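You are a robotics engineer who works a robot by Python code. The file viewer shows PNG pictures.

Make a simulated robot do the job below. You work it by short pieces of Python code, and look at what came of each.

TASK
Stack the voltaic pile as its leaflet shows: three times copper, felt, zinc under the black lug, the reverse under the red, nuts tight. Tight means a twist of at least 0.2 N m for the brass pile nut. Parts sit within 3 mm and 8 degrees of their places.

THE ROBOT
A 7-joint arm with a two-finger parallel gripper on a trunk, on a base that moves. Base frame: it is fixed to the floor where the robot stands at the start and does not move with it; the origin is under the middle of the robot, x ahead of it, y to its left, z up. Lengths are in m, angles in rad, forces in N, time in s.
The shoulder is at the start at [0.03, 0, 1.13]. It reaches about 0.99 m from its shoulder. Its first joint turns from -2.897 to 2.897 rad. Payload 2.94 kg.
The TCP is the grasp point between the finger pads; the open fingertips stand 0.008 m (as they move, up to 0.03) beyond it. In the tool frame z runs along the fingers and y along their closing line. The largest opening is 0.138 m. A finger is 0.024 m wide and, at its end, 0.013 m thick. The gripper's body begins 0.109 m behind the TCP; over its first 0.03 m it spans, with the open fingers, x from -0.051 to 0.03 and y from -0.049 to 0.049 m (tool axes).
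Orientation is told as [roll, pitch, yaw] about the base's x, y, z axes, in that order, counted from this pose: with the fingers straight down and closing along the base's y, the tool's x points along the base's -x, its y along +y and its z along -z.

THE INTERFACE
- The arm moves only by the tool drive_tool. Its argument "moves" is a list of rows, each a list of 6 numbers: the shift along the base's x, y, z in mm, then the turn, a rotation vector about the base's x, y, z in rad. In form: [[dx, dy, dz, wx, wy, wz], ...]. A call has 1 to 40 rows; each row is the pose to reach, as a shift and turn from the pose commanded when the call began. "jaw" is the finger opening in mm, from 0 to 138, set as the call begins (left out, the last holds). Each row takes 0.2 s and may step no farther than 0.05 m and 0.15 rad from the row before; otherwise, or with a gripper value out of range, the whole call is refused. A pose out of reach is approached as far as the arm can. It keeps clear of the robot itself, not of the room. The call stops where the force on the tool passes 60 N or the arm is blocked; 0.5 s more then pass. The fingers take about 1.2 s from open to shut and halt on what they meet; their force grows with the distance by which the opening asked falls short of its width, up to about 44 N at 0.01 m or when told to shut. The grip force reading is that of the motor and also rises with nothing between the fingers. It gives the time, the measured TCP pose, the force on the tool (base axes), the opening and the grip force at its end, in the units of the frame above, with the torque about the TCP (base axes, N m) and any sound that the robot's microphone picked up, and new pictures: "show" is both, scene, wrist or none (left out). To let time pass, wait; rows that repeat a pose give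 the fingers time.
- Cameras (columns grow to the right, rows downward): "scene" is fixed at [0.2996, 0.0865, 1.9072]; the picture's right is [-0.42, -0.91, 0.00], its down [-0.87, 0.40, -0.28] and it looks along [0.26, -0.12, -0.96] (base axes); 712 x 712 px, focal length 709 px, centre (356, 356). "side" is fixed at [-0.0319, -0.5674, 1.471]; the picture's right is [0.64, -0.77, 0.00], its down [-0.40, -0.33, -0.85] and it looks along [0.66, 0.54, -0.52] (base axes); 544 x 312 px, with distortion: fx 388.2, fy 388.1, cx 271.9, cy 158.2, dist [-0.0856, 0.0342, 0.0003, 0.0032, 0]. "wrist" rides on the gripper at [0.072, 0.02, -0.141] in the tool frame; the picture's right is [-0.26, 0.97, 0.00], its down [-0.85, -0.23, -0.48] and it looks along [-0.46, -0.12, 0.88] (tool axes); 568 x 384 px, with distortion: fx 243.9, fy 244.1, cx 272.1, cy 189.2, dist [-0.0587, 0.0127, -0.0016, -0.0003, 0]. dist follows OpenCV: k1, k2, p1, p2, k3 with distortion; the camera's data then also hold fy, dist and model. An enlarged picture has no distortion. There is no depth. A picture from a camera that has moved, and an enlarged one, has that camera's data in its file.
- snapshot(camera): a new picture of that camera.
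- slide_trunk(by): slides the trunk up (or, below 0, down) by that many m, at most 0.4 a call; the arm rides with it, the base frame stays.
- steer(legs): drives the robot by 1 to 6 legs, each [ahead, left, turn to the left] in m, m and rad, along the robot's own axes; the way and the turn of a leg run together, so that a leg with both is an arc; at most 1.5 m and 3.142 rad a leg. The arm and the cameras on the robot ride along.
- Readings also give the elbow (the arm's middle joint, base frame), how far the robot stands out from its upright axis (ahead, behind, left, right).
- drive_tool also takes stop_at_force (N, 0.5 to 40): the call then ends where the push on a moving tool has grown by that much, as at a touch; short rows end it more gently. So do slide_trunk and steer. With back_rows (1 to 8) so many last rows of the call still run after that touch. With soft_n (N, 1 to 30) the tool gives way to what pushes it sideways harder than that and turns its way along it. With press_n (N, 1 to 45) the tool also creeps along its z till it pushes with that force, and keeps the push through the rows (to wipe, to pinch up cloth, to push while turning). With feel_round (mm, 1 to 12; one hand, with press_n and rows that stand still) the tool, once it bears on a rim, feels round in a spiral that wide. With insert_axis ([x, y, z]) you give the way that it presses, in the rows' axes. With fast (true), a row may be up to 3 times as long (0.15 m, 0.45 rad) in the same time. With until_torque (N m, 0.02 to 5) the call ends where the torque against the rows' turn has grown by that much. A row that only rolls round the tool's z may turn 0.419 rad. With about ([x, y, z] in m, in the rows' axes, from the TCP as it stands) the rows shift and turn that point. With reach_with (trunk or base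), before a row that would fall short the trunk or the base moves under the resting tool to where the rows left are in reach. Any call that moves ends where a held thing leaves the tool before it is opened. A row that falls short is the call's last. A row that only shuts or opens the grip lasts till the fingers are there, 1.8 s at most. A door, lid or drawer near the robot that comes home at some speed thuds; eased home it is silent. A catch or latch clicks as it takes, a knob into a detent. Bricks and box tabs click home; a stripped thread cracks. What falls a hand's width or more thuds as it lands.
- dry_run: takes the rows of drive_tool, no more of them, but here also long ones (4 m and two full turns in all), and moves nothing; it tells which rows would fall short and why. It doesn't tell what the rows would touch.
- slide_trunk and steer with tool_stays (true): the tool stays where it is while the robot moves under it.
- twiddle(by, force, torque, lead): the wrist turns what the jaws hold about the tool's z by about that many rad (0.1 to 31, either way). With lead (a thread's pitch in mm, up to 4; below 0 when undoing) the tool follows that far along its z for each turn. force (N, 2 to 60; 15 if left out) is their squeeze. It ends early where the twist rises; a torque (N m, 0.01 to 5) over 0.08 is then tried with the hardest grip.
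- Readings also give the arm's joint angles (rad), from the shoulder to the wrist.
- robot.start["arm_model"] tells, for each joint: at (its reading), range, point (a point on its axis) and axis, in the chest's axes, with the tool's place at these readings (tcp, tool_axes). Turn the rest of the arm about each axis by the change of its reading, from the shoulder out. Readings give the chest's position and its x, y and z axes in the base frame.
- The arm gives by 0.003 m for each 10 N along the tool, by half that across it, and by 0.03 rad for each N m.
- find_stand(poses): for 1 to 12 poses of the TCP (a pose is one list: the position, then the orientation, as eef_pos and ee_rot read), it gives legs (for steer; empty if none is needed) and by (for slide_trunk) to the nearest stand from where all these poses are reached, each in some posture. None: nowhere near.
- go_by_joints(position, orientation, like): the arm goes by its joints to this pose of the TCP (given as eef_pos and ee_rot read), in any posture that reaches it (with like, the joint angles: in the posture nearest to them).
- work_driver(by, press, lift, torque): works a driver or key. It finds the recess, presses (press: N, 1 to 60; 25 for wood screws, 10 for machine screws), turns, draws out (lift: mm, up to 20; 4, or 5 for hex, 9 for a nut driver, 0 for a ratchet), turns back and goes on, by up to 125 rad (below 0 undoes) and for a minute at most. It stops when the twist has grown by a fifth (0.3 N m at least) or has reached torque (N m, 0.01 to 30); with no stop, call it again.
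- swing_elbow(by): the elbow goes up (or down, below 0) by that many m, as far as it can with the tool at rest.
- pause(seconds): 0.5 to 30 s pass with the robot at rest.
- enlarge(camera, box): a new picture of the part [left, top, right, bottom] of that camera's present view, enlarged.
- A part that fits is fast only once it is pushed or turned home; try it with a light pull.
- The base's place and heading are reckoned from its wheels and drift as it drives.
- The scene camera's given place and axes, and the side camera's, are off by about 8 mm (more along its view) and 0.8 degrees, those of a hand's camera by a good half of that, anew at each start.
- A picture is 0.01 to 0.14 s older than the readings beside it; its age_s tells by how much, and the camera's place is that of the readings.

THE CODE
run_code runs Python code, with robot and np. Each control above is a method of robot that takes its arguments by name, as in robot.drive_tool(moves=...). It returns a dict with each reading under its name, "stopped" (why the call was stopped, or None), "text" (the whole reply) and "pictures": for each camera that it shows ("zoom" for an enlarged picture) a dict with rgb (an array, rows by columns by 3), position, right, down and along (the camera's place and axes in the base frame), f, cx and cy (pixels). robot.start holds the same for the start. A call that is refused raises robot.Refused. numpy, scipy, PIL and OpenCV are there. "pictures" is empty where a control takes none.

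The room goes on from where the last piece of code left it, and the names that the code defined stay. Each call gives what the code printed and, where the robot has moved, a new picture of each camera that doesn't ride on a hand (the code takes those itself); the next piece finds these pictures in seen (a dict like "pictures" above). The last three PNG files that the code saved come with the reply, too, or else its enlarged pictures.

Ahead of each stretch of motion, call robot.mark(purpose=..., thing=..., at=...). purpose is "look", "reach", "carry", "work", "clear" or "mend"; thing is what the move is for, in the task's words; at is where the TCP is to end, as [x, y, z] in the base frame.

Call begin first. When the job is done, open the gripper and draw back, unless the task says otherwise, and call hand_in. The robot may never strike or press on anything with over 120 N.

Request:
begin()

```text
The code runs in /workdir/runs/start0.
t: 0.0
eef_pos: [0.3418, 0.2653, 1.1392]
ee_rot: [-0.001, 0.0, 0.0]
wrist_force: [0.2, 0.0, -0.5]
torque: [0.0, 0.02, 0.03]
width: 0.1381
grip_force: 0.1
joint angles: [-0.658, 0.087, 0.052, 1.794, -0.005, 1.26, 0.712]
elbow: [0.08, 0.0392, 1.4834]
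trunk travel left (down, up): [-0.35, 0.104]
robot x, y, heading: [0.0011, 0.0001, 0.006]
stands out: [0.392, 0.283, 0.359, 0.283]
chest position: [0.0003, 0.0004, 1.1297]
chest axes: [[1.0, 0.0, 0.0], [0.0, 1.0, 0.0], [0.0, 0.0, 1.0]]
at 0 s; pictures: scene, side
```

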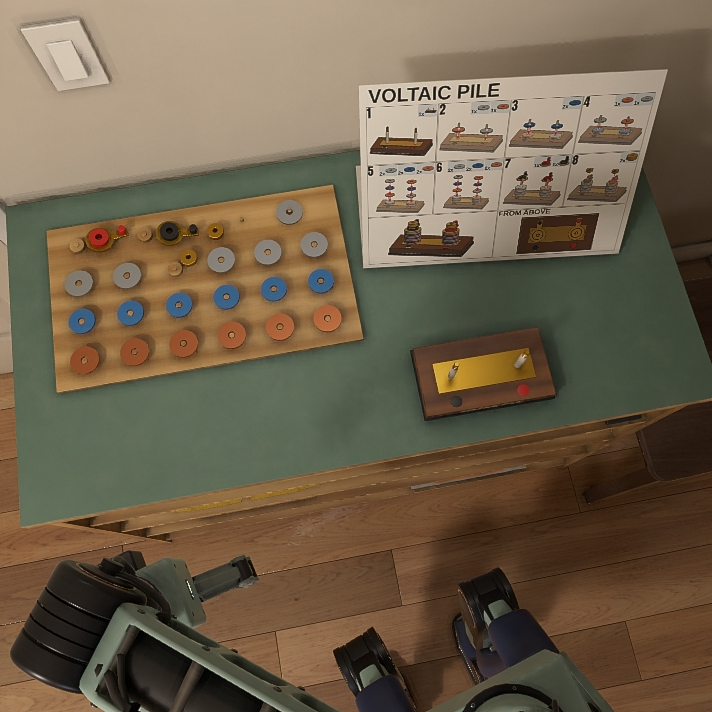

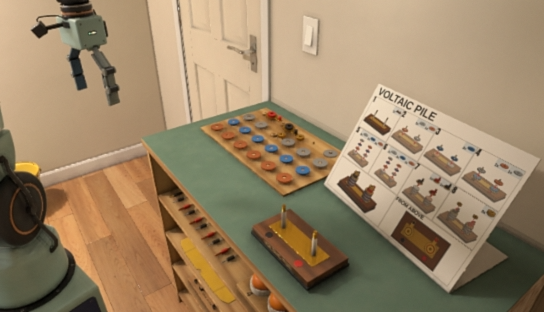

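```python
from PIL import Image
print(robot.start.keys())
print(robot.start['arm_model'])
def sv(p,n,scale=1):
    im=Image.fromarray(np.asarray(p['rgb']).astype('uint8'))
    if scale!=1: im=im.resize((int(im.width*scale),int(im.height*scale)),Image.LANCZOS)
    im.save(n)
r=robot.enlarge(camera='scene',box=[355,70,515,230]); z1=r['pictures']['zoom']; sv(z1,'a.png')
print({k:v for k,v in z1.items() if k!='rgb'}, z1['rgb'].shape)
r=robot.enlarge(camera='scene',box=[500,70,670,240]); z2=r['pictures']['zoom']; sv(z2,'b.png')
r=robot.enlarge(camera='scene',box=[360,150,660,280]); z3=r['pictures']['zoom']; sv(z3,'c.png')
```

```text
dict_keys(['stopped', 'text', 't', 'eef_pos', 'ee_rot', 'wrist_force', 'torque', 'width', 'grip_force', 'joint angles', 'elbow', 'trunk travel left (down, up)', 'robot x, y, heading', 'stands out', 'chest position', 'chest axes', 'pictures', 'arm_model'])
{'at': [-0.65799, 0.08744, 0.05201, 1.79472, -0.00471, 1.25943, 0.71122], 'range': [[-2.86234, 2.86234], [-1.46608, 2.05949], [-2.56563, 2.56563], [0.03491, 2.56563], [-2.86234, 2.86234], [-2.00713, 2.00713], [-3.00197, 3.00197]], 'point': [[0.03, 0.0, -0.14], [0.03, 0.0, 0.0], [0.0375, 0.0058, 0.1076], [0.0807, 0.0415, 0.3556], [0.1695, 0.1178, 0.3539], [0.3412, 0.2657, 0.281], [0.3412, 0.2657, 0.211]], 'axis': [[0.0, 0.0, -1.0], [-0.6116, 0.7912, 0.0], [0.0691, 0.0534, 0.9962], [-0.6517, 0.7585, 0.0045], [0.7211, 0.6214, -0.3063], [-0.6528, 0.7575, 0.0], [0.0, 0.0, -1.0]], 'slides': [False, False, False, False, False, False, False], 'tcp': [0.3412, 0.2657, 0.009], 'tool_axes': [[-1.0, 0.0, 0.0], [0.0, 1.0, 0.0], [0.0, 0.0, -1.0]]}
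{'position': array([0.2996, 0.0865, 1.9072]), 'right': array([-0.4201, -0.9075,  0.    ]), 'down': array([-0.8699,  0.4028, -0.2846]), 'along': array([ 0.2583, -0.1196, -0.9586]), 'f': 3155.6, 'cx': 4.4, 'cy': 1272.7, 'age_s': 0.123} (712, 712, 3)
at 0 s; pictures: a.png, b.png, c.png
```

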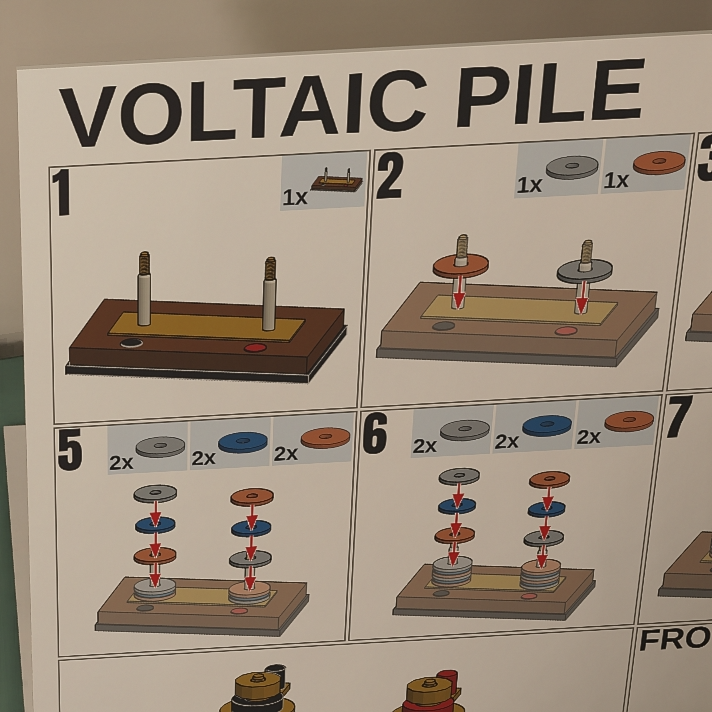

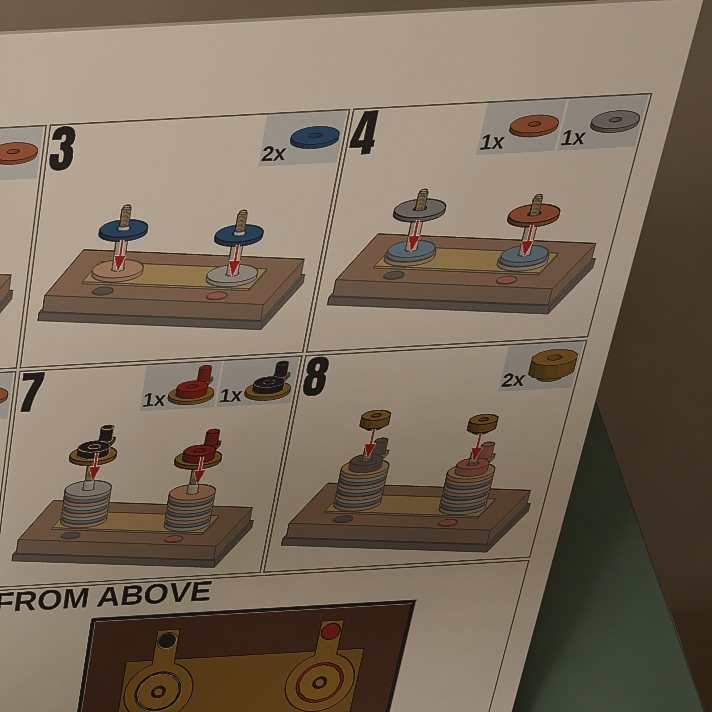

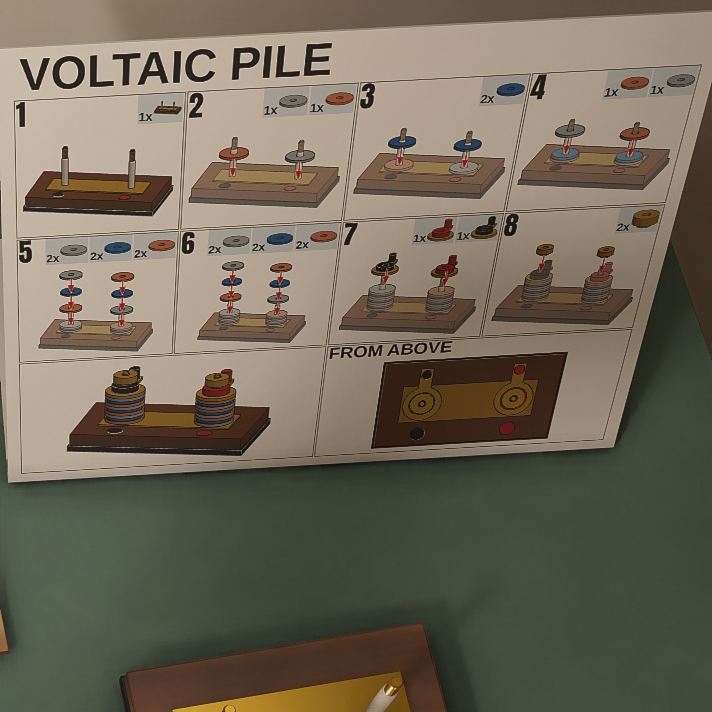

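```python
r=robot.enlarge(camera='scene',box=[380,180,490,290]); sv(r['pictures']['zoom'],'a.png')
r=robot.enlarge(camera='scene',box=[500,175,610,285]); sv(r['pictures']['zoom'],'b.png')
r=robot.enlarge(camera='scene',box=[40,130,370,460]); zb=r['pictures']['zoom']; sv(zb,'c.png')
```

```text
at 0 s; pictures: a.png, b.png, c.png
```

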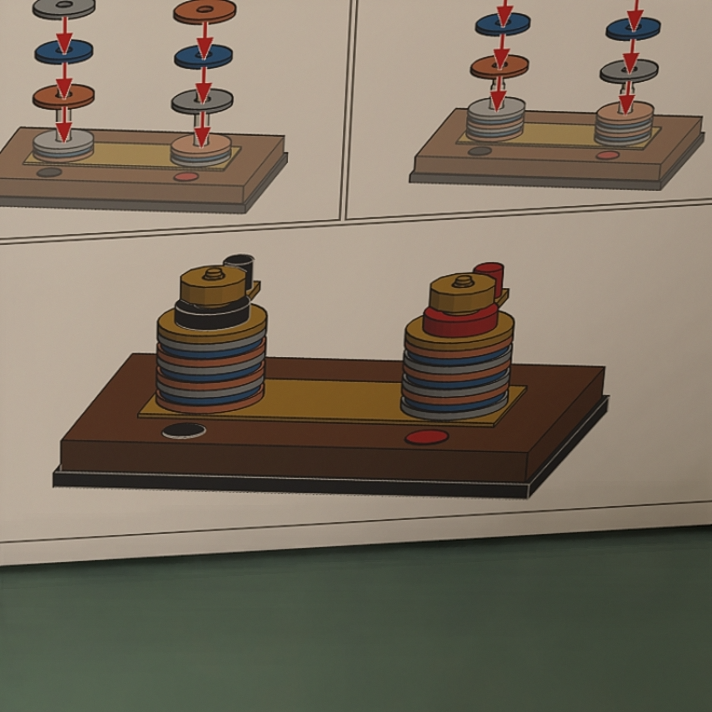

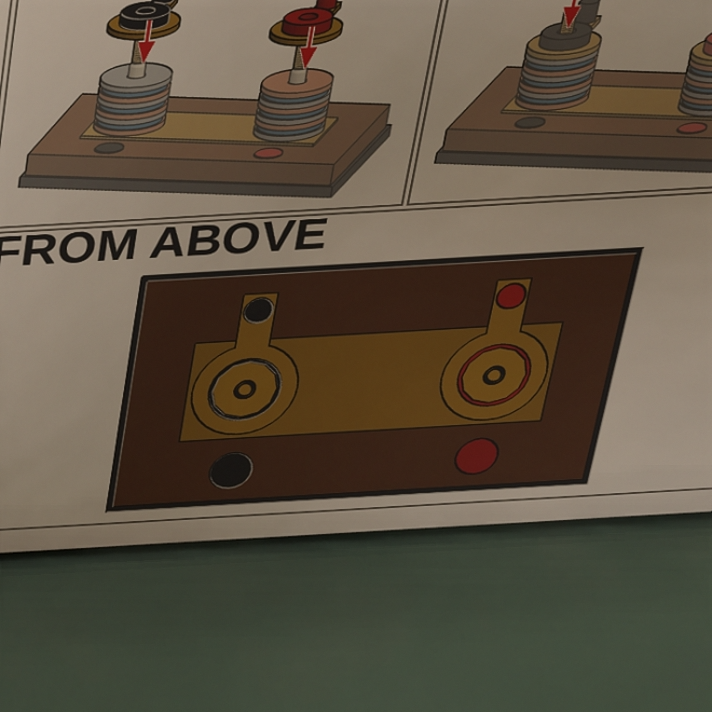

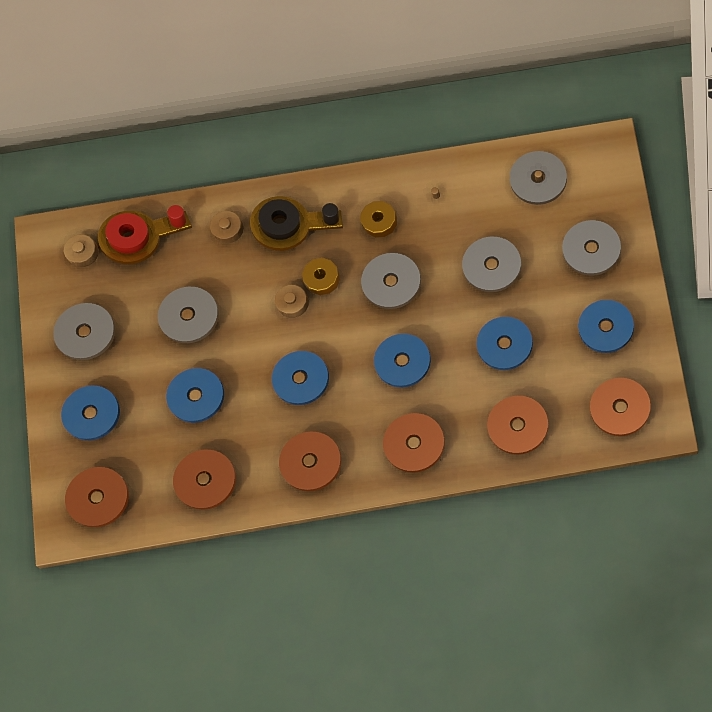

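```python
r=robot.enlarge(camera='scene',box=[55,195,165,305]); zl1=r['pictures']['zoom']; sv(zl1,'a.png')
r=robot.enlarge(camera='scene',box=[130,190,250,310]); zl2=r['pictures']['zoom']; sv(zl2,'b.png')
r=robot.enlarge(camera='scene',box=[405,295,565,455]); zbase=r['pictures']['zoom']; sv(zbase,'c.png')
```

```text
at 0 s; pictures: a.png, b.png, c.png
```

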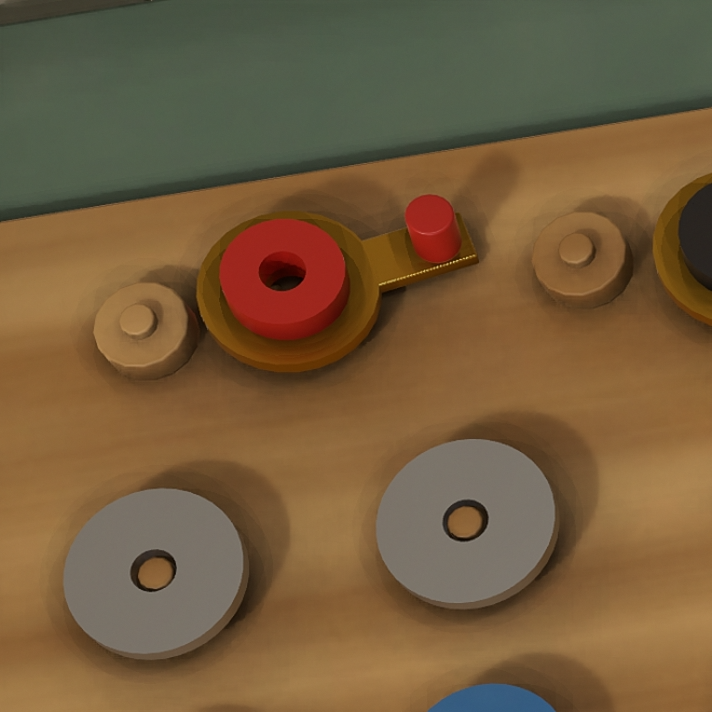

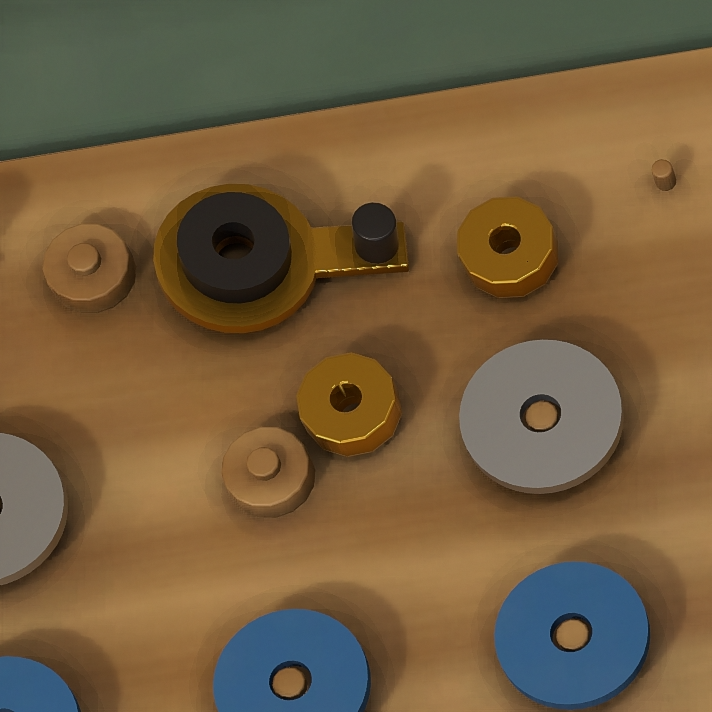

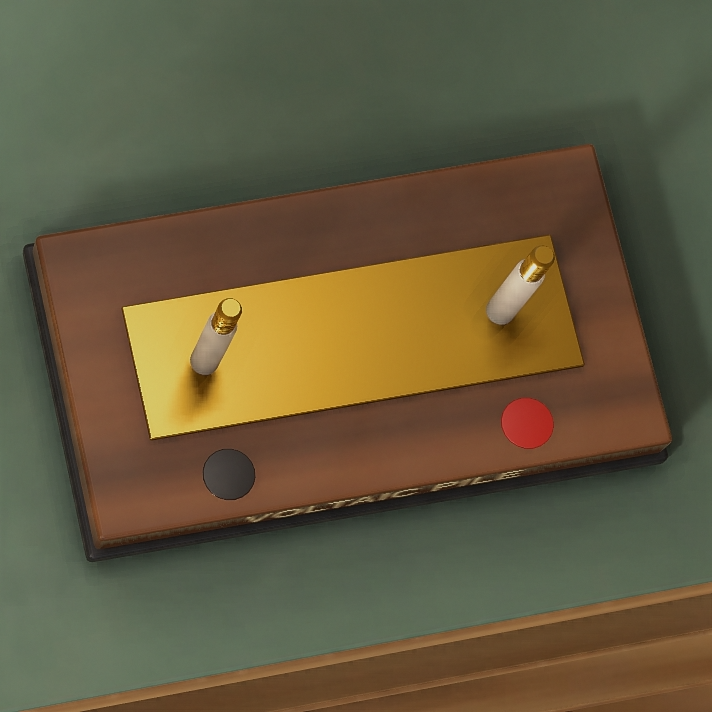

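```python
r=robot.enlarge(camera='side',box=[195,100,345,200]); s1=r['pictures']['zoom']; sv(s1,'a.png',1.6)
r=robot.enlarge(camera='side',box=[245,100,335,160]); s2=r['pictures']['zoom']; sv(s2,'b.png',1.6)
r=robot.enlarge(camera='side',box=[240,195,360,295]); s3=r['pictures']['zoom']; sv(s3,'c.png',1.6)
for s in (s1,s2,s3): print({k:v for k,v in s.items() if k!='rgb'}, s['rgb'].shape)
for k,s in robot.start['pictures'].items(): print(k,{k:v for k,v in s.items() if k!='rgb'}, s['rgb'].shape)
```

```text
{'position': array([-0.0319, -0.5674,  1.471 ]), 'right': array([ 0.6372, -0.7707,  0.    ]), 'down': array([-0.4036, -0.3337, -0.8519]), 'along': array([ 0.6566,  0.5429, -0.5237]), 'f': 1209.8, 'cx': 278.4, 'cy': 182.5, 'age_s': 0.136} (314, 544, 3)
{'position': array([-0.0319, -0.5674,  1.471 ]), 'right': array([ 0.6372, -0.7707,  0.    ]), 'down': array([-0.4036, -0.3337, -0.8519]), 'along': array([ 0.6566,  0.5429, -0.5237]), 'f': 2021.4, 'cx': 177.7, 'cy': 304.2, 'age_s': 0.136} (314, 544, 3)
{'position': array([-0.0319, -0.5674,  1.471 ]), 'right': array([ 0.6372, -0.7707,  0.    ]), 'down': array([-0.4036, -0.3337, -0.8519]), 'along': array([ 0.6566,  0.5429, -0.5237]), 'f': 1196.6, 'cx': 184.7, 'cy': -113.6, 'age_s': 0.136} (314, 544, 3)
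scene {'position': array([0.2996, 0.0865, 1.9072]), 'right': array([-0.4201, -0.9075,  0.    ]), 'down': array([-0.8699,  0.4028, -0.2846]), 'along': array([ 0.2583, -0.1196, -0.9586]), 'f': 709.1, 'cx': 356.0, 'cy': 356.0, 'age_s': 0.123} (712, 712, 3)
wrist {'position': array([0.2678, 0.2848, 1.2803]), 'right': array([ 0.2622,  0.9651, -0.0011]), 'down': array([ 0.8492, -0.2302,  0.4753]), 'along': array([ 0.4584, -0.1257, -0.8798]), 'f': 243.9, 'cx': 272.1, 'cy': 189.2, 'fy': 244.1, 'dist': array([-0.0587,  0.0127, -0.0016, -0.0003,  0.    ]), 'model': 'radial', 'age_s': 0.133} (384, 568, 3)
side {'position': array([-0.0319, -0.5674,  1.471 ]), 'right': array([ 0.6372, -0.7707,  0.    ]), 'down': array([-0.4036, -0.3337, -0.8519]), 'along': array([ 0.6566,  0.5429, -0.5237]), 'f': 388.2, 'cx': 271.9, 'cy': 158.2, 'fy': 388.1, 'dist': array([-0.0856,  0.0342,  0.0003,  0.0032,  0.    ]), 'model': 'radial', 'age_s': 0.136} (312, 544, 3)
at 0 s; pictures: a.png, b.png, c.png
```

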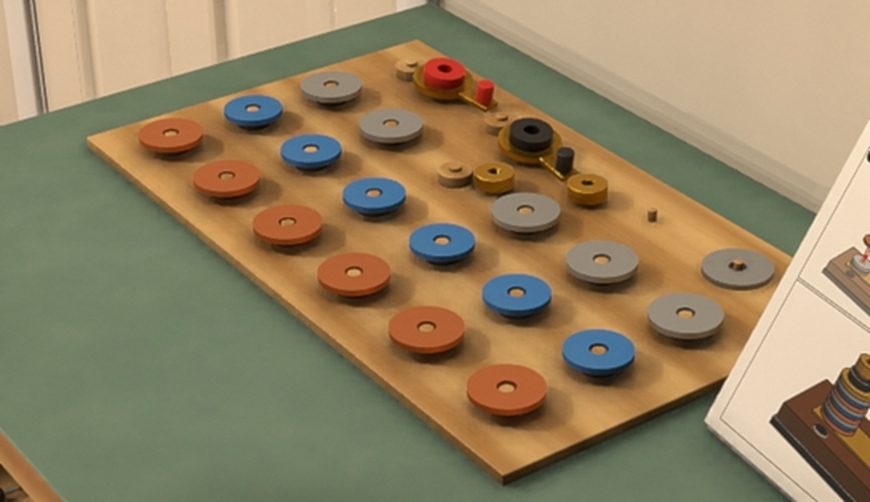

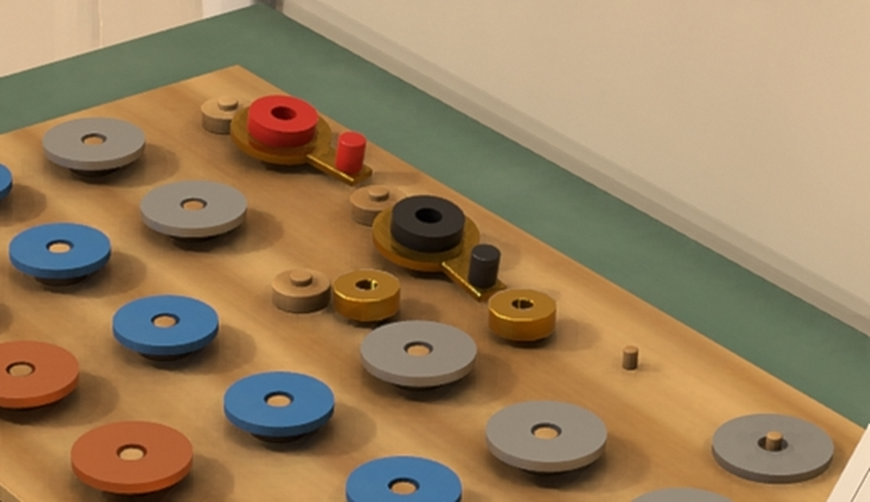

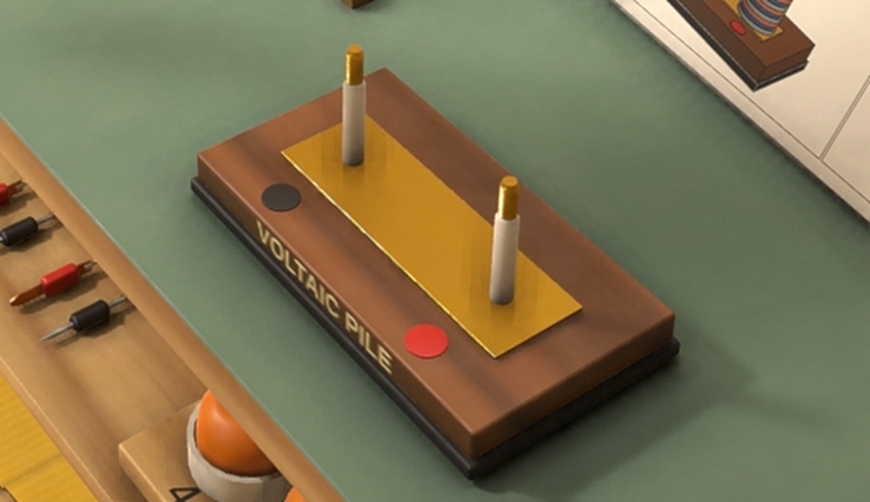

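```python
import cv2
from scipy.spatial.transform import Rotation as Rot
from scipy.optimize import least_squares
def K(p): return np.array([[p['f'],0,p['cx']],[0,p.get('fy',p['f']),p['cy']],[0,0,1.]])
def RC(p): 
    R=np.array([p['right'],p['down'],p['along']],float)
    u,s,vt=np.linalg.svd(R); return u@vt
def ray(p,uv):
    uv=np.array(uv,float).reshape(1,1,2)
    d=p.get('dist',None)
    n=cv2.undistortPoints(uv,K(p),None if d is None else np.array(d,float)).ravel()
    v=RC(p).T@np.array([n[0],n[1],1]); return np.array(p['position'],float),v/np.linalg.norm(v)
def proj(p,X):
    X=np.atleast_2d(X).astype(float); c=(X-p['position'])@RC(p).T
    d=p.get('dist',None)
    uv,_=cv2.projectPoints(c.reshape(-1,1,3),np.zeros(3),np.zeros(3),K(p),None if d is None else np.array(d,float))
    return uv.reshape(-1,2)
def tri(rays):
    A=np.zeros((3,3));b=np.zeros(3)
    for o,d in rays:
        M=np.eye(3)-np.outer(d,d);A+=M;b+=M@o
    X=np.linalg.solve(A,b)
    return X,[np.linalg.norm(np.cross(X-o,d)) for o,d in rays]
def onz(p,uv,z):
    o,d=ray(p,uv); return o+d*(z-o[2])/d[2]
np.set_printoptions(precision=4,suppress=True,linewidth=160)
pairs={
'postK_top':(zbase,(231,308),s3,(355,49)),
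'postR_top':(zbase,(543,256),s3,(509,181)),
'postK_bot':(zbase,(204,362),s3,(353,160)),
'postR_bot':(zbase,(500,312),s3,(501,297)),
'dotK':(zbase,(229,474),s3,(281,197)),
'dotR':(zbase,(527,423),s3,(426,341)),
'pl1':(zbase,(123,308),s3,(368,114)),
'pl2':(zbase,(151,438),s3,(281,152)),
'pl3':(zbase,(583,365),s3,(495,356)),
'pl4':(zbase,(551,236),s3,(582,307)),
'cu1':(zb,(96,496),s1,(171,132)),
'cu6':(zb,(620,406),s1,(507,386)),
'f1':(zb,(90,412),s1,(253,108)),
'f6':(zb,(606,325),s1,(599,349)),
'zn1':(zb,(83,330),s1,(331,85)),
'zn6':(zb,(591,246),s1,(686,313)),
'znlow':(zb,(538,176),s1,(738,266)),
'lugR':(zb,(126,231),s1,(445,68)),
'lugK':(zb,(279,217),s1,(531,129)),
'nut1':(zb,(320,273),s1,(494,172)),
'nut2':(zb,(378,216),s1,(588,183)),
'b1':(zb,(36,566),s1,(87,138)),
'b2':(zb,(697,451),s1,(505,474)),
'b3':(zb,(15,217),s1,(417,40)),
}
T={}
for k,(a,u,b,v) in pairs.items():
    X,e=tri([ray(a,u),ray(b,np.array(v)/1.6)]);T[k]=X;print(k,X,np.round(e[0],4))
sv(robot.start['pictures']['wrist'],'a.png',2)
```

```text
postK_top [ 0.4926 -0.1616  0.9424] 0.005
postR_top [ 0.4663 -0.2608  0.9412] 0.0052
postK_bot [ 0.4926 -0.1613  0.8778] 0.0054
postR_bot [ 0.4661 -0.2611  0.8766] 0.0055
dotK [ 0.4543 -0.151   0.8767] 0.0049
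dotR [ 0.428  -0.2507  0.8751] 0.0049
pl1 [ 0.5221 -0.1459  0.8769] 0.0065
pl2 [ 0.4761 -0.1327  0.878 ] 0.0049
pl3 [ 0.4379 -0.2776  0.8764] 0.0054
pl4 [ 0.4828 -0.2902  0.8765] 0.0058
cu1 [0.7518 0.3308 0.8731] 0.0067
cu6 [ 0.6583 -0.0324  0.8713] 0.0066
f1 [0.814  0.3145 0.8725] 0.0071
f6 [ 0.7203 -0.0492  0.8709] 0.007
zn1 [0.8772 0.299  0.8714] 0.0072
zn6 [ 0.7833 -0.0654  0.8704] 0.0075
znlow [ 0.8572 -0.054   0.8633] 0.0082
lugR [0.9352 0.2426 0.8799] 0.0083
lugK [0.8979 0.1362 0.88  ] 0.0079
nut1 [0.846  0.1257 0.8726] 0.007
nut2 [0.8716 0.0692 0.8727] 0.0077
b1 [0.7262 0.3889 0.8599] 0.0066
b2 [ 0.6082 -0.0702  0.8586] 0.0069
b3 [0.9934 0.3181 0.8601] 0.0081
at 0 s; pictures: a.png
```

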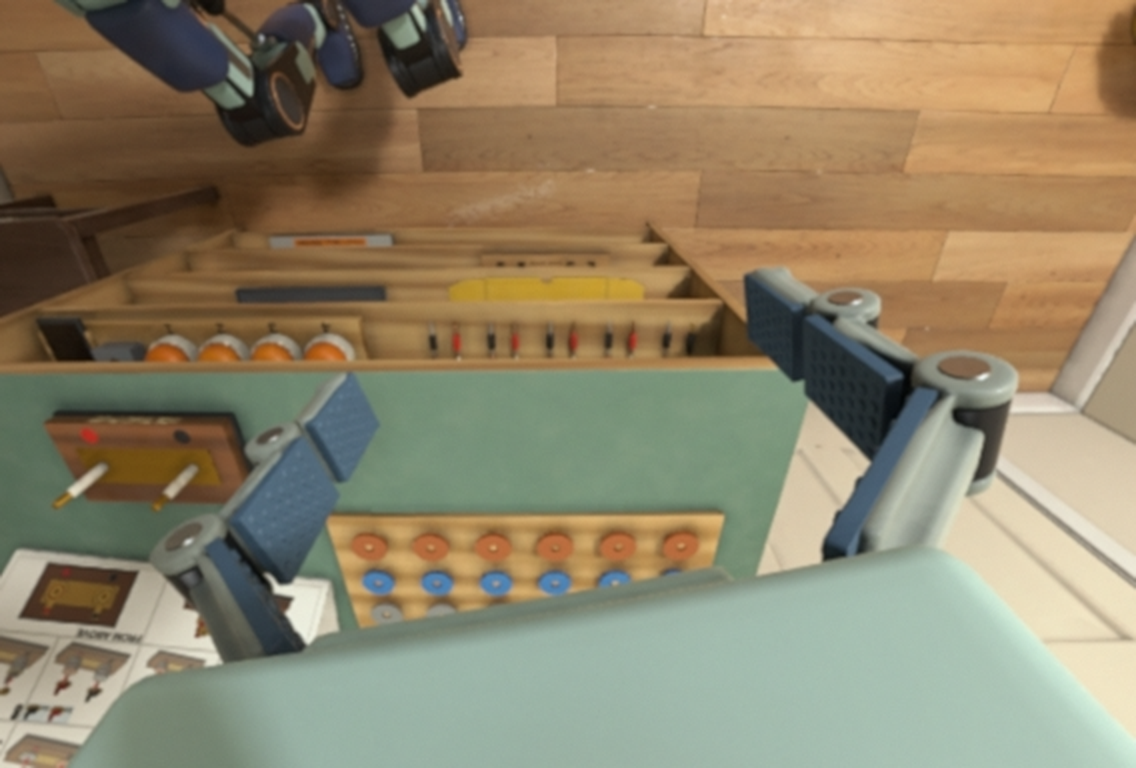

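```python
r=robot.enlarge(camera='wrist',box=[15,190,135,270]); w1=r['pictures']['zoom']; sv(w1,'a.png',1.5)
r=robot.enlarge(camera='wrist',box=[155,215,375,335]); w2=r['pictures']['zoom']; sv(w2,'b.png',1.5)
r=robot.enlarge(camera='wrist',box=[20,0,280,150]); w3=r['pictures']['zoom']; sv(w3,'c.png',1.5)
for s in (w1,w2,w3): print({k:v for k,v in s.items() if k!='rgb'}, s['rgb'].shape)
S0=robot.start['pictures']
th=np.radians(-14.7); U=np.array([np.cos(th),np.sin(th),0]); V=np.array([-np.sin(th),np.cos(th),0])
def uvz(X): return np.array([X@U,X@V,X[2]])
for n,p in dict(frontL=(21,527),frontR=(711,402),backL=(5,207),backM=(355,152),leafBL=(363,268),leafBR=(620,253)).items():
    print(n,uvz(onz(S0['scene'],p,0.853)))
for n,(a,b) in dict(leafTL=((359,85),(380,84)),leafTR=((667,69),(543,155)),leafBL=((363,268),(324,186)),leafBR=((620,253),(448,293))).items():
    X,e=tri([ray(S0['scene'],a),ray(S0['side'],b)]);print(n,uvz(X),e)
for k,X in T.items(): print(k,uvz(X))
```

```text
{'position': array([0.2678, 0.2848, 1.2803]), 'right': array([ 0.2622,  0.9651, -0.0011]), 'down': array([ 0.8492, -0.2302,  0.4753]), 'along': array([ 0.4584, -0.1257, -0.8798]), 'f': 1041.8, 'cx': 1164.0, 'cy': 5.4, 'age_s': 0.133} (383, 568, 3)
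{'position': array([0.2678, 0.2848, 1.2803]), 'right': array([ 0.2622,  0.9651, -0.0011]), 'down': array([ 0.8492, -0.2302,  0.4753]), 'along': array([ 0.4584, -0.1257, -0.8798]), 'f': 609.2, 'cx': 302.3, 'cy': -29.5, 'age_s': 0.133} (383, 568, 3)
{'position': array([0.2678, 0.2848, 1.2803]), 'right': array([ 0.2622,  0.9651, -0.0011]), 'down': array([ 0.8492, -0.2302,  0.4753]), 'along': array([ 0.4584, -0.1257, -0.8798]), 'f': 500.4, 'cx': 551.1, 'cy': 437.5, 'age_s': 0.133} (383, 568, 3)
frontL [0.4072 0.6273 0.853 ]
frontR [ 0.409  -0.4143  0.853 ]
backL [0.9313 0.6308 0.853 ]
backM [0.9315 0.0427 0.853 ]
leafBL [0.7195 0.0674 0.853 ]
leafBR [ 0.672  -0.3473  0.853 ]
leafTL [0.8739 0.0439 1.1147] [np.float64(0.00854732396671131), np.float64(0.008547323966711342)]
leafTR [ 0.826  -0.3668  1.1197] [np.float64(0.012748940067446727), np.float64(0.012748940067447135)]
leafBL [0.7278 0.0641 0.8482] [np.float64(0.006420013352143228), np.float64(0.0064200133521431025)]
leafBR [ 0.6781 -0.3522  0.8523] [np.float64(0.006381172631248553), np.float64(0.006381172631248728)]
postK_top [ 0.5175 -0.0313  0.9424]
postR_top [ 0.5172 -0.1339  0.9412]
postK_bot [ 0.5174 -0.031   0.8778]
postR_bot [ 0.5171 -0.1342  0.8766]
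dotK [ 0.4778 -0.0308  0.8767]
dotR [ 0.4776 -0.1339  0.8751]
pl1 [ 0.542  -0.0086  0.8769]
pl2 [ 0.4942 -0.0075  0.878 ]
pl3 [ 0.494  -0.1573  0.8764]
pl4 [ 0.5406 -0.1582  0.8765]
cu1 [0.6432 0.5108 0.8731]
cu6 [0.645  0.1358 0.8713]
f1 [0.7075 0.5108 0.8725]
f6 [0.7092 0.1352 0.8709]
zn1 [0.7726 0.5118 0.8714]
zn6 [0.7742 0.1355 0.8704]
znlow [0.8428 0.1653 0.8633]
lugR [0.843  0.472  0.8799]
lugK [0.834  0.3596 0.88  ]
nut1 [0.7864 0.3362 0.8726]
nut2 [0.8255 0.2882 0.8727]
b1 [0.6038 0.5605 0.8599]
b2 [0.6061 0.0864 0.8586]
b3 [0.8801 0.5598 0.8601]
at 0 s; pictures: a.png, b.png, c.png
```

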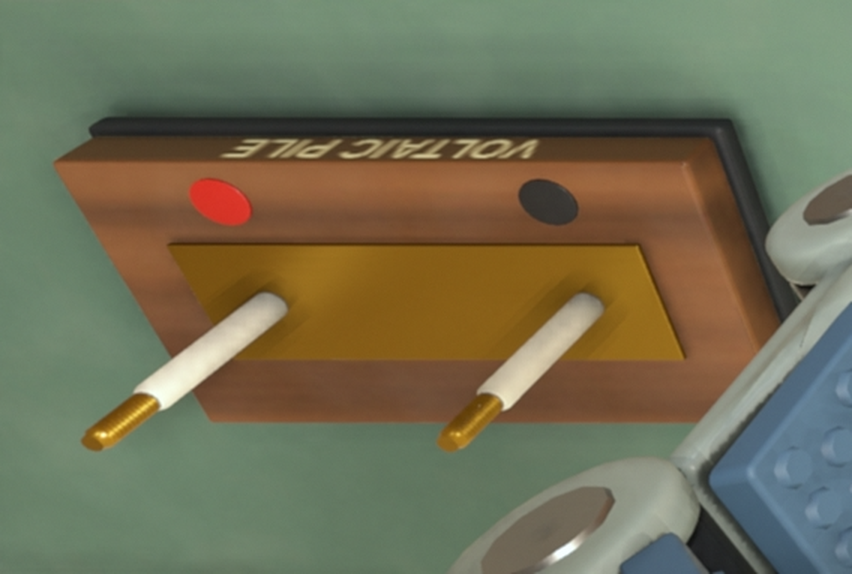

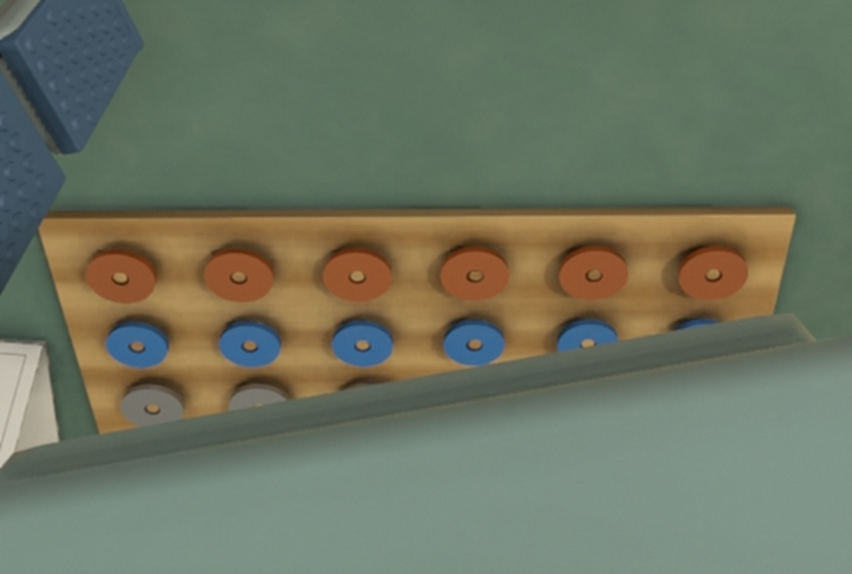

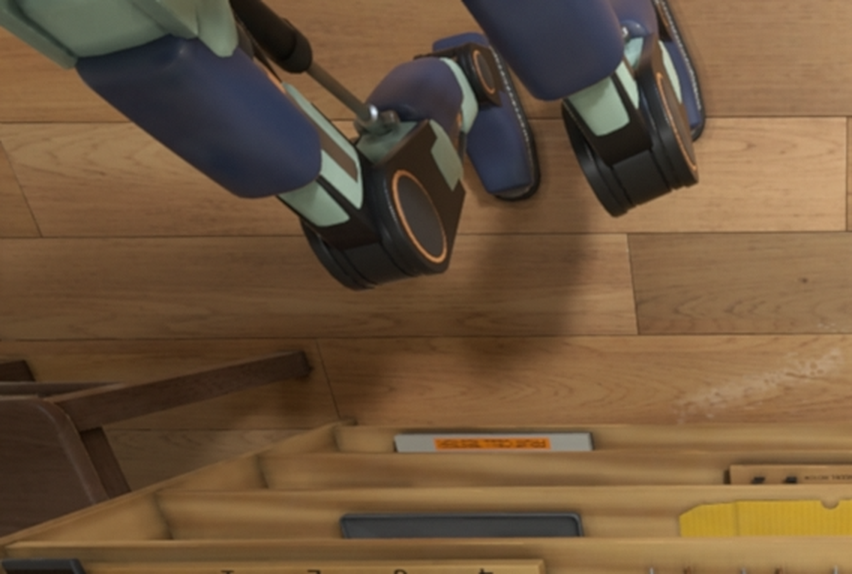

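```python
for n,(a,b) in dict(kneeR=((481,573),(403,277)),kneeL=((351,635),(655,198))).items():
    X,e=tri([ray(S0['scene'],a),ray(w3,np.array(b)/1.5)]);print(n,X,e)
print('cab bottom',uvz(onz(w3,np.array((600,425))/1.5,0)))
def W(u,v,z): return u*U+v*V+np.array([0,0,z])
def pose(X,yaw=th,pitch=0): return [*map(float,X),0.0,pitch,float(yaw)]
zz=0.895
allp=[pose([*T[k][:2],zz]) for k in ['cu1','zn1','zn6','znlow','lugR','lugK','nut1','nut2']]+[pose([*T['postR_top'][:2],0.99]),pose([*T['postK_top'][:2],0.9])]
print(robot.find_stand(poses=allp))
print(robot.find_stand(poses=[p for i,p in enumerate(allp) if i!=4]))
# reach test straight ahead
for x in (0.68,0.70,0.71,0.72,0.73,0.74,0.75):
    d=(np.array([x,0,zz])-robot.start['eef_pos'])*1000
    print(x,robot.dry_run(moves=[[*d,0,0,0]])['text'])
```

```text
kneeR [ 0.1813 -0.1332  0.4361] [np.float64(0.002974549335857074), np.float64(0.0029745493358570812)]
kneeL [0.1901 0.1465 0.496 ] [np.float64(0.0027365221506182582), np.float64(0.0027365221506182504)]
cab bottom [ 0.4383 -0.0371  0.    ]
{'stopped': None, 'text': 'legs: None\nby: None', 'legs': None, 'by': None, 'pictures': {}}
{'stopped': None, 'text': 'legs: None\nby: None', 'legs': None, 'by': None, 'pictures': {}}
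0.68 every row is in reach
0.7 every row is in reach
0.71 every row is in reach
0.72 every row is in reach
0.73 every row is in reach
0.74 every row is in reach
0.75 would fall short: row 1 (row 1: the arm is stretched; short by 0.01 m and 0.0 rad; no clear posture reaches the last pose from here; it does with the base 0.1 m ahead and 0.0 to the left; it does with the tool turned by [0.0, -0.262, 0.0] rad about the base axes; with reach_with the robot looks for a place from which the rows are in reach)
at 0 s; pictures: scene, side
```

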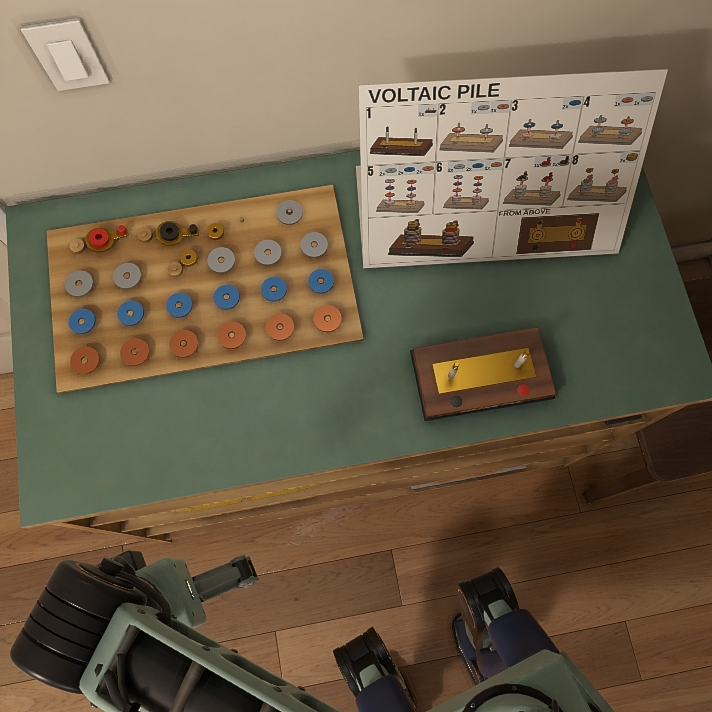

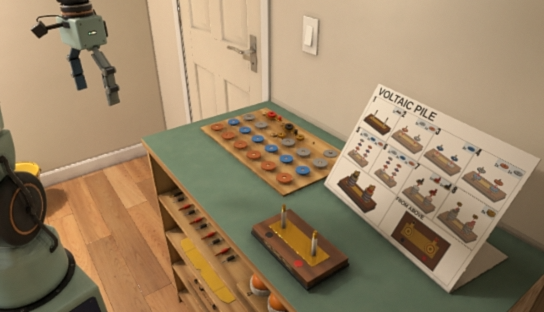

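```python
names=['cu1','zn1','zn6','znlow','lugR','lugK','nut1','nut2','postR','postK']
for sub in [[0],[1],[2],[3],[4],[5],[6],[7],[0,8],[1,8],[0,1,2,8,9],[0,1,2,6,8],[0,1,2,6,7,8],[3,8],[5,8],[7,8],[4,8]]:
    r=robot.find_stand(poses=[allp[i] for i in sub]); print([names[i] for i in sub],r['legs'],r['by'])
```

```text
['cu1'] [[0.15, 0.3, 0.0]] 0.0
['zn1'] [[0.225, 0.375, 0.0]] 0.0
['zn6'] [[0.15, 0.075, 0.0]] 0.0
['znlow'] None None
['lugR'] [[0.825, 0.75, 0.0]] 0.0
['lugK'] [[0.825, 0.75, 0.0]] 0.0
['nut1'] [[0.15, 0.075, 0.0]] 0.0
['nut2'] None None
['cu1', 'postR'] [[0.15, 0.15, 0.0]] 0.0
['zn1', 'postR'] [[0.225, 0.375, 0.0]] 0.1
['cu1', 'zn1', 'zn6', 'postR', 'postK'] None None
['cu1', 'zn1', 'zn6', 'nut1', 'postR'] None None
['cu1', 'zn1', 'zn6', 'nut1', 'nut2', 'postR'] None None
['znlow', 'postR'] None None
['lugK', 'postR'] None None
['nut2', 'postR'] None None
['lugR', 'postR'] None None
at 0 s; pictures: scene, side
```

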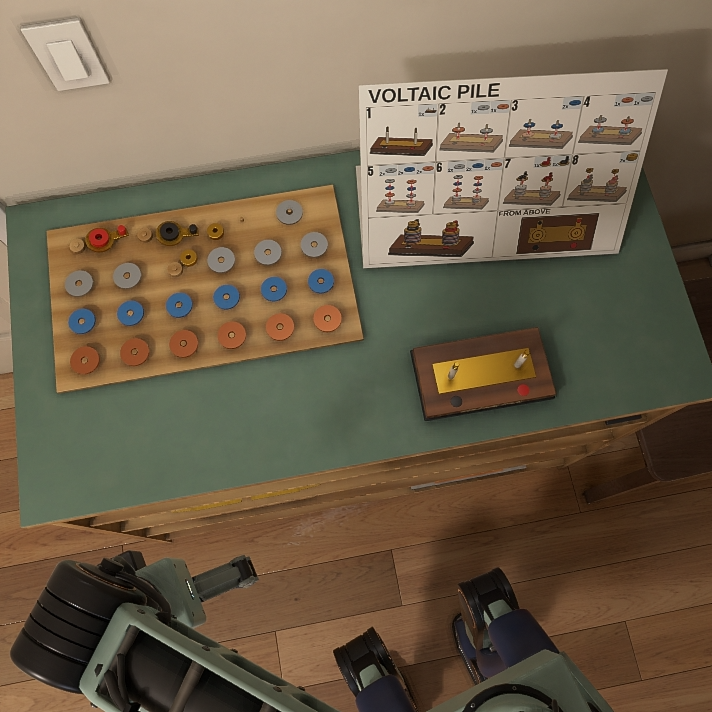

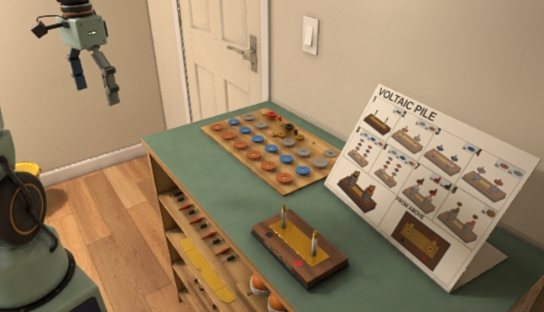

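```python
r=robot.enlarge(camera='side',box=[10,0,170,115]); g1=r['pictures']['zoom']; sv(g1,'a.png',1.8)
r=robot.enlarge(camera='scene',box=[0,500,280,712]); g2=r['pictures']['zoom']; sv(g2,'b.png',1.2)
r=robot.enlarge(camera='wrist',box=[120,90,460,300]); g3=r['pictures']['zoom']; sv(g3,'c.png',2)
print(proj(g1,robot.start['eef_pos'])*1.8, g1['f'])
```

```text
[[503.3185 465.6912]] 993.2
at 0 s; pictures: a.png, b.png, c.png
```

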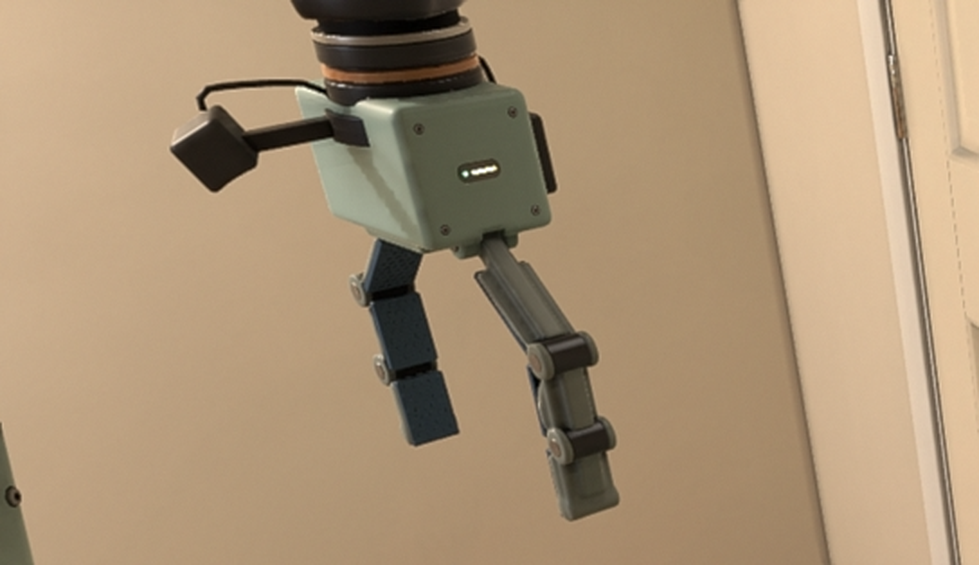

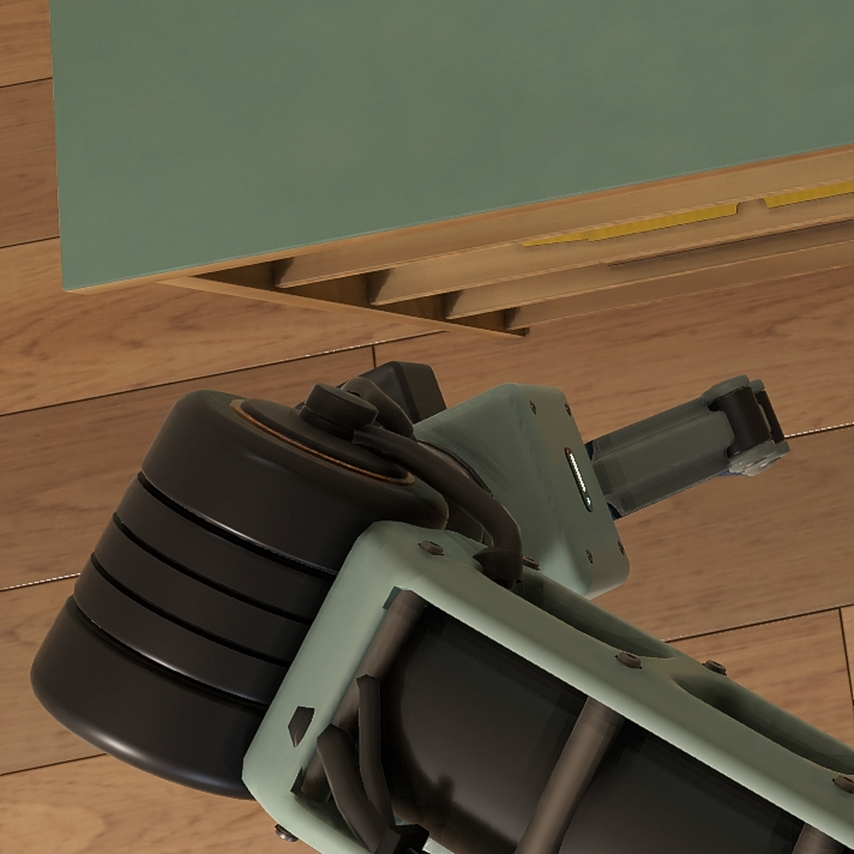

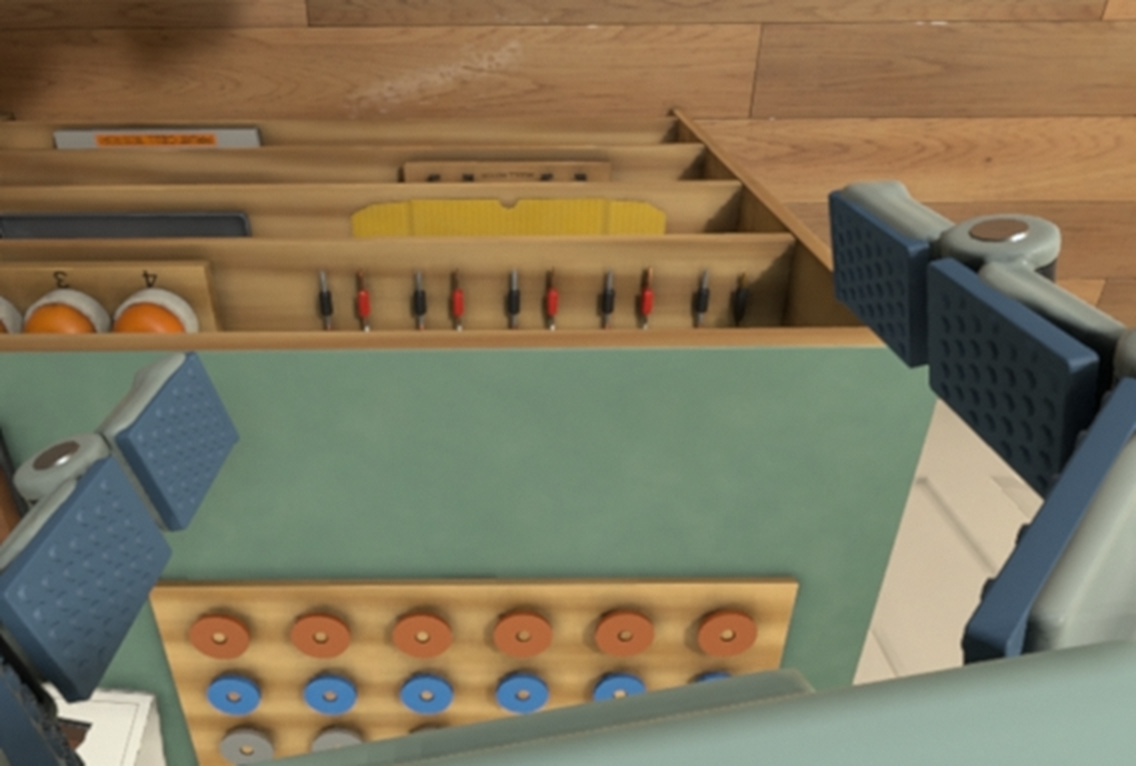

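```python
R0=np.diag([-1.,1,-1])
def Rtool(rpy): return Rot.from_euler('xyz',rpy).as_matrix()@R0
st=robot.start
Rt=Rtool(st['ee_rot']); pt=np.array(st['eef_pos'])
pw=st['pictures']['wrist']
camp=Rt.T@(pw['position']-pt); camR=RC(pw)@Rt
print(camp,camR)
def toolcam(p,dp=np.zeros(3),dr=np.zeros(3)):
    q=dict(p); q['position']=camp+dp; R=camR@Rot.from_rotvec(dr).as_matrix().T
    q['right'],q['down'],q['along']=R; return q
r=robot.enlarge(camera='wrist',box=[130,178,210,248]); fl=r['pictures']['zoom']; sv(fl,'a.png',1.5)
r=robot.enlarge(camera='wrist',box=[355,125,435,195]); fr=r['pictures']['zoom']; sv(fr,'b.png',1.5)
for uv,y in [((193,354),-.069),((239,438),-.069),((829,194),.069),((834,296),.069)]:
    o,d=ray(toolcam(g3),np.array(uv)/2); print(o+d*(y-o[1])/d[1])
```

```text
[ 0.074   0.0194 -0.1411] [[-0.2622  0.965   0.0002]
 [-0.8492 -0.2307 -0.4751]
 [-0.4584 -0.1247  0.8799]]
[ 0.0137 -0.069   0.0131]
[-0.0102 -0.069   0.0139]
[0.015  0.069  0.0092]
[-0.0083  0.069   0.0109]
at 0 s; pictures: a.png, b.png
```

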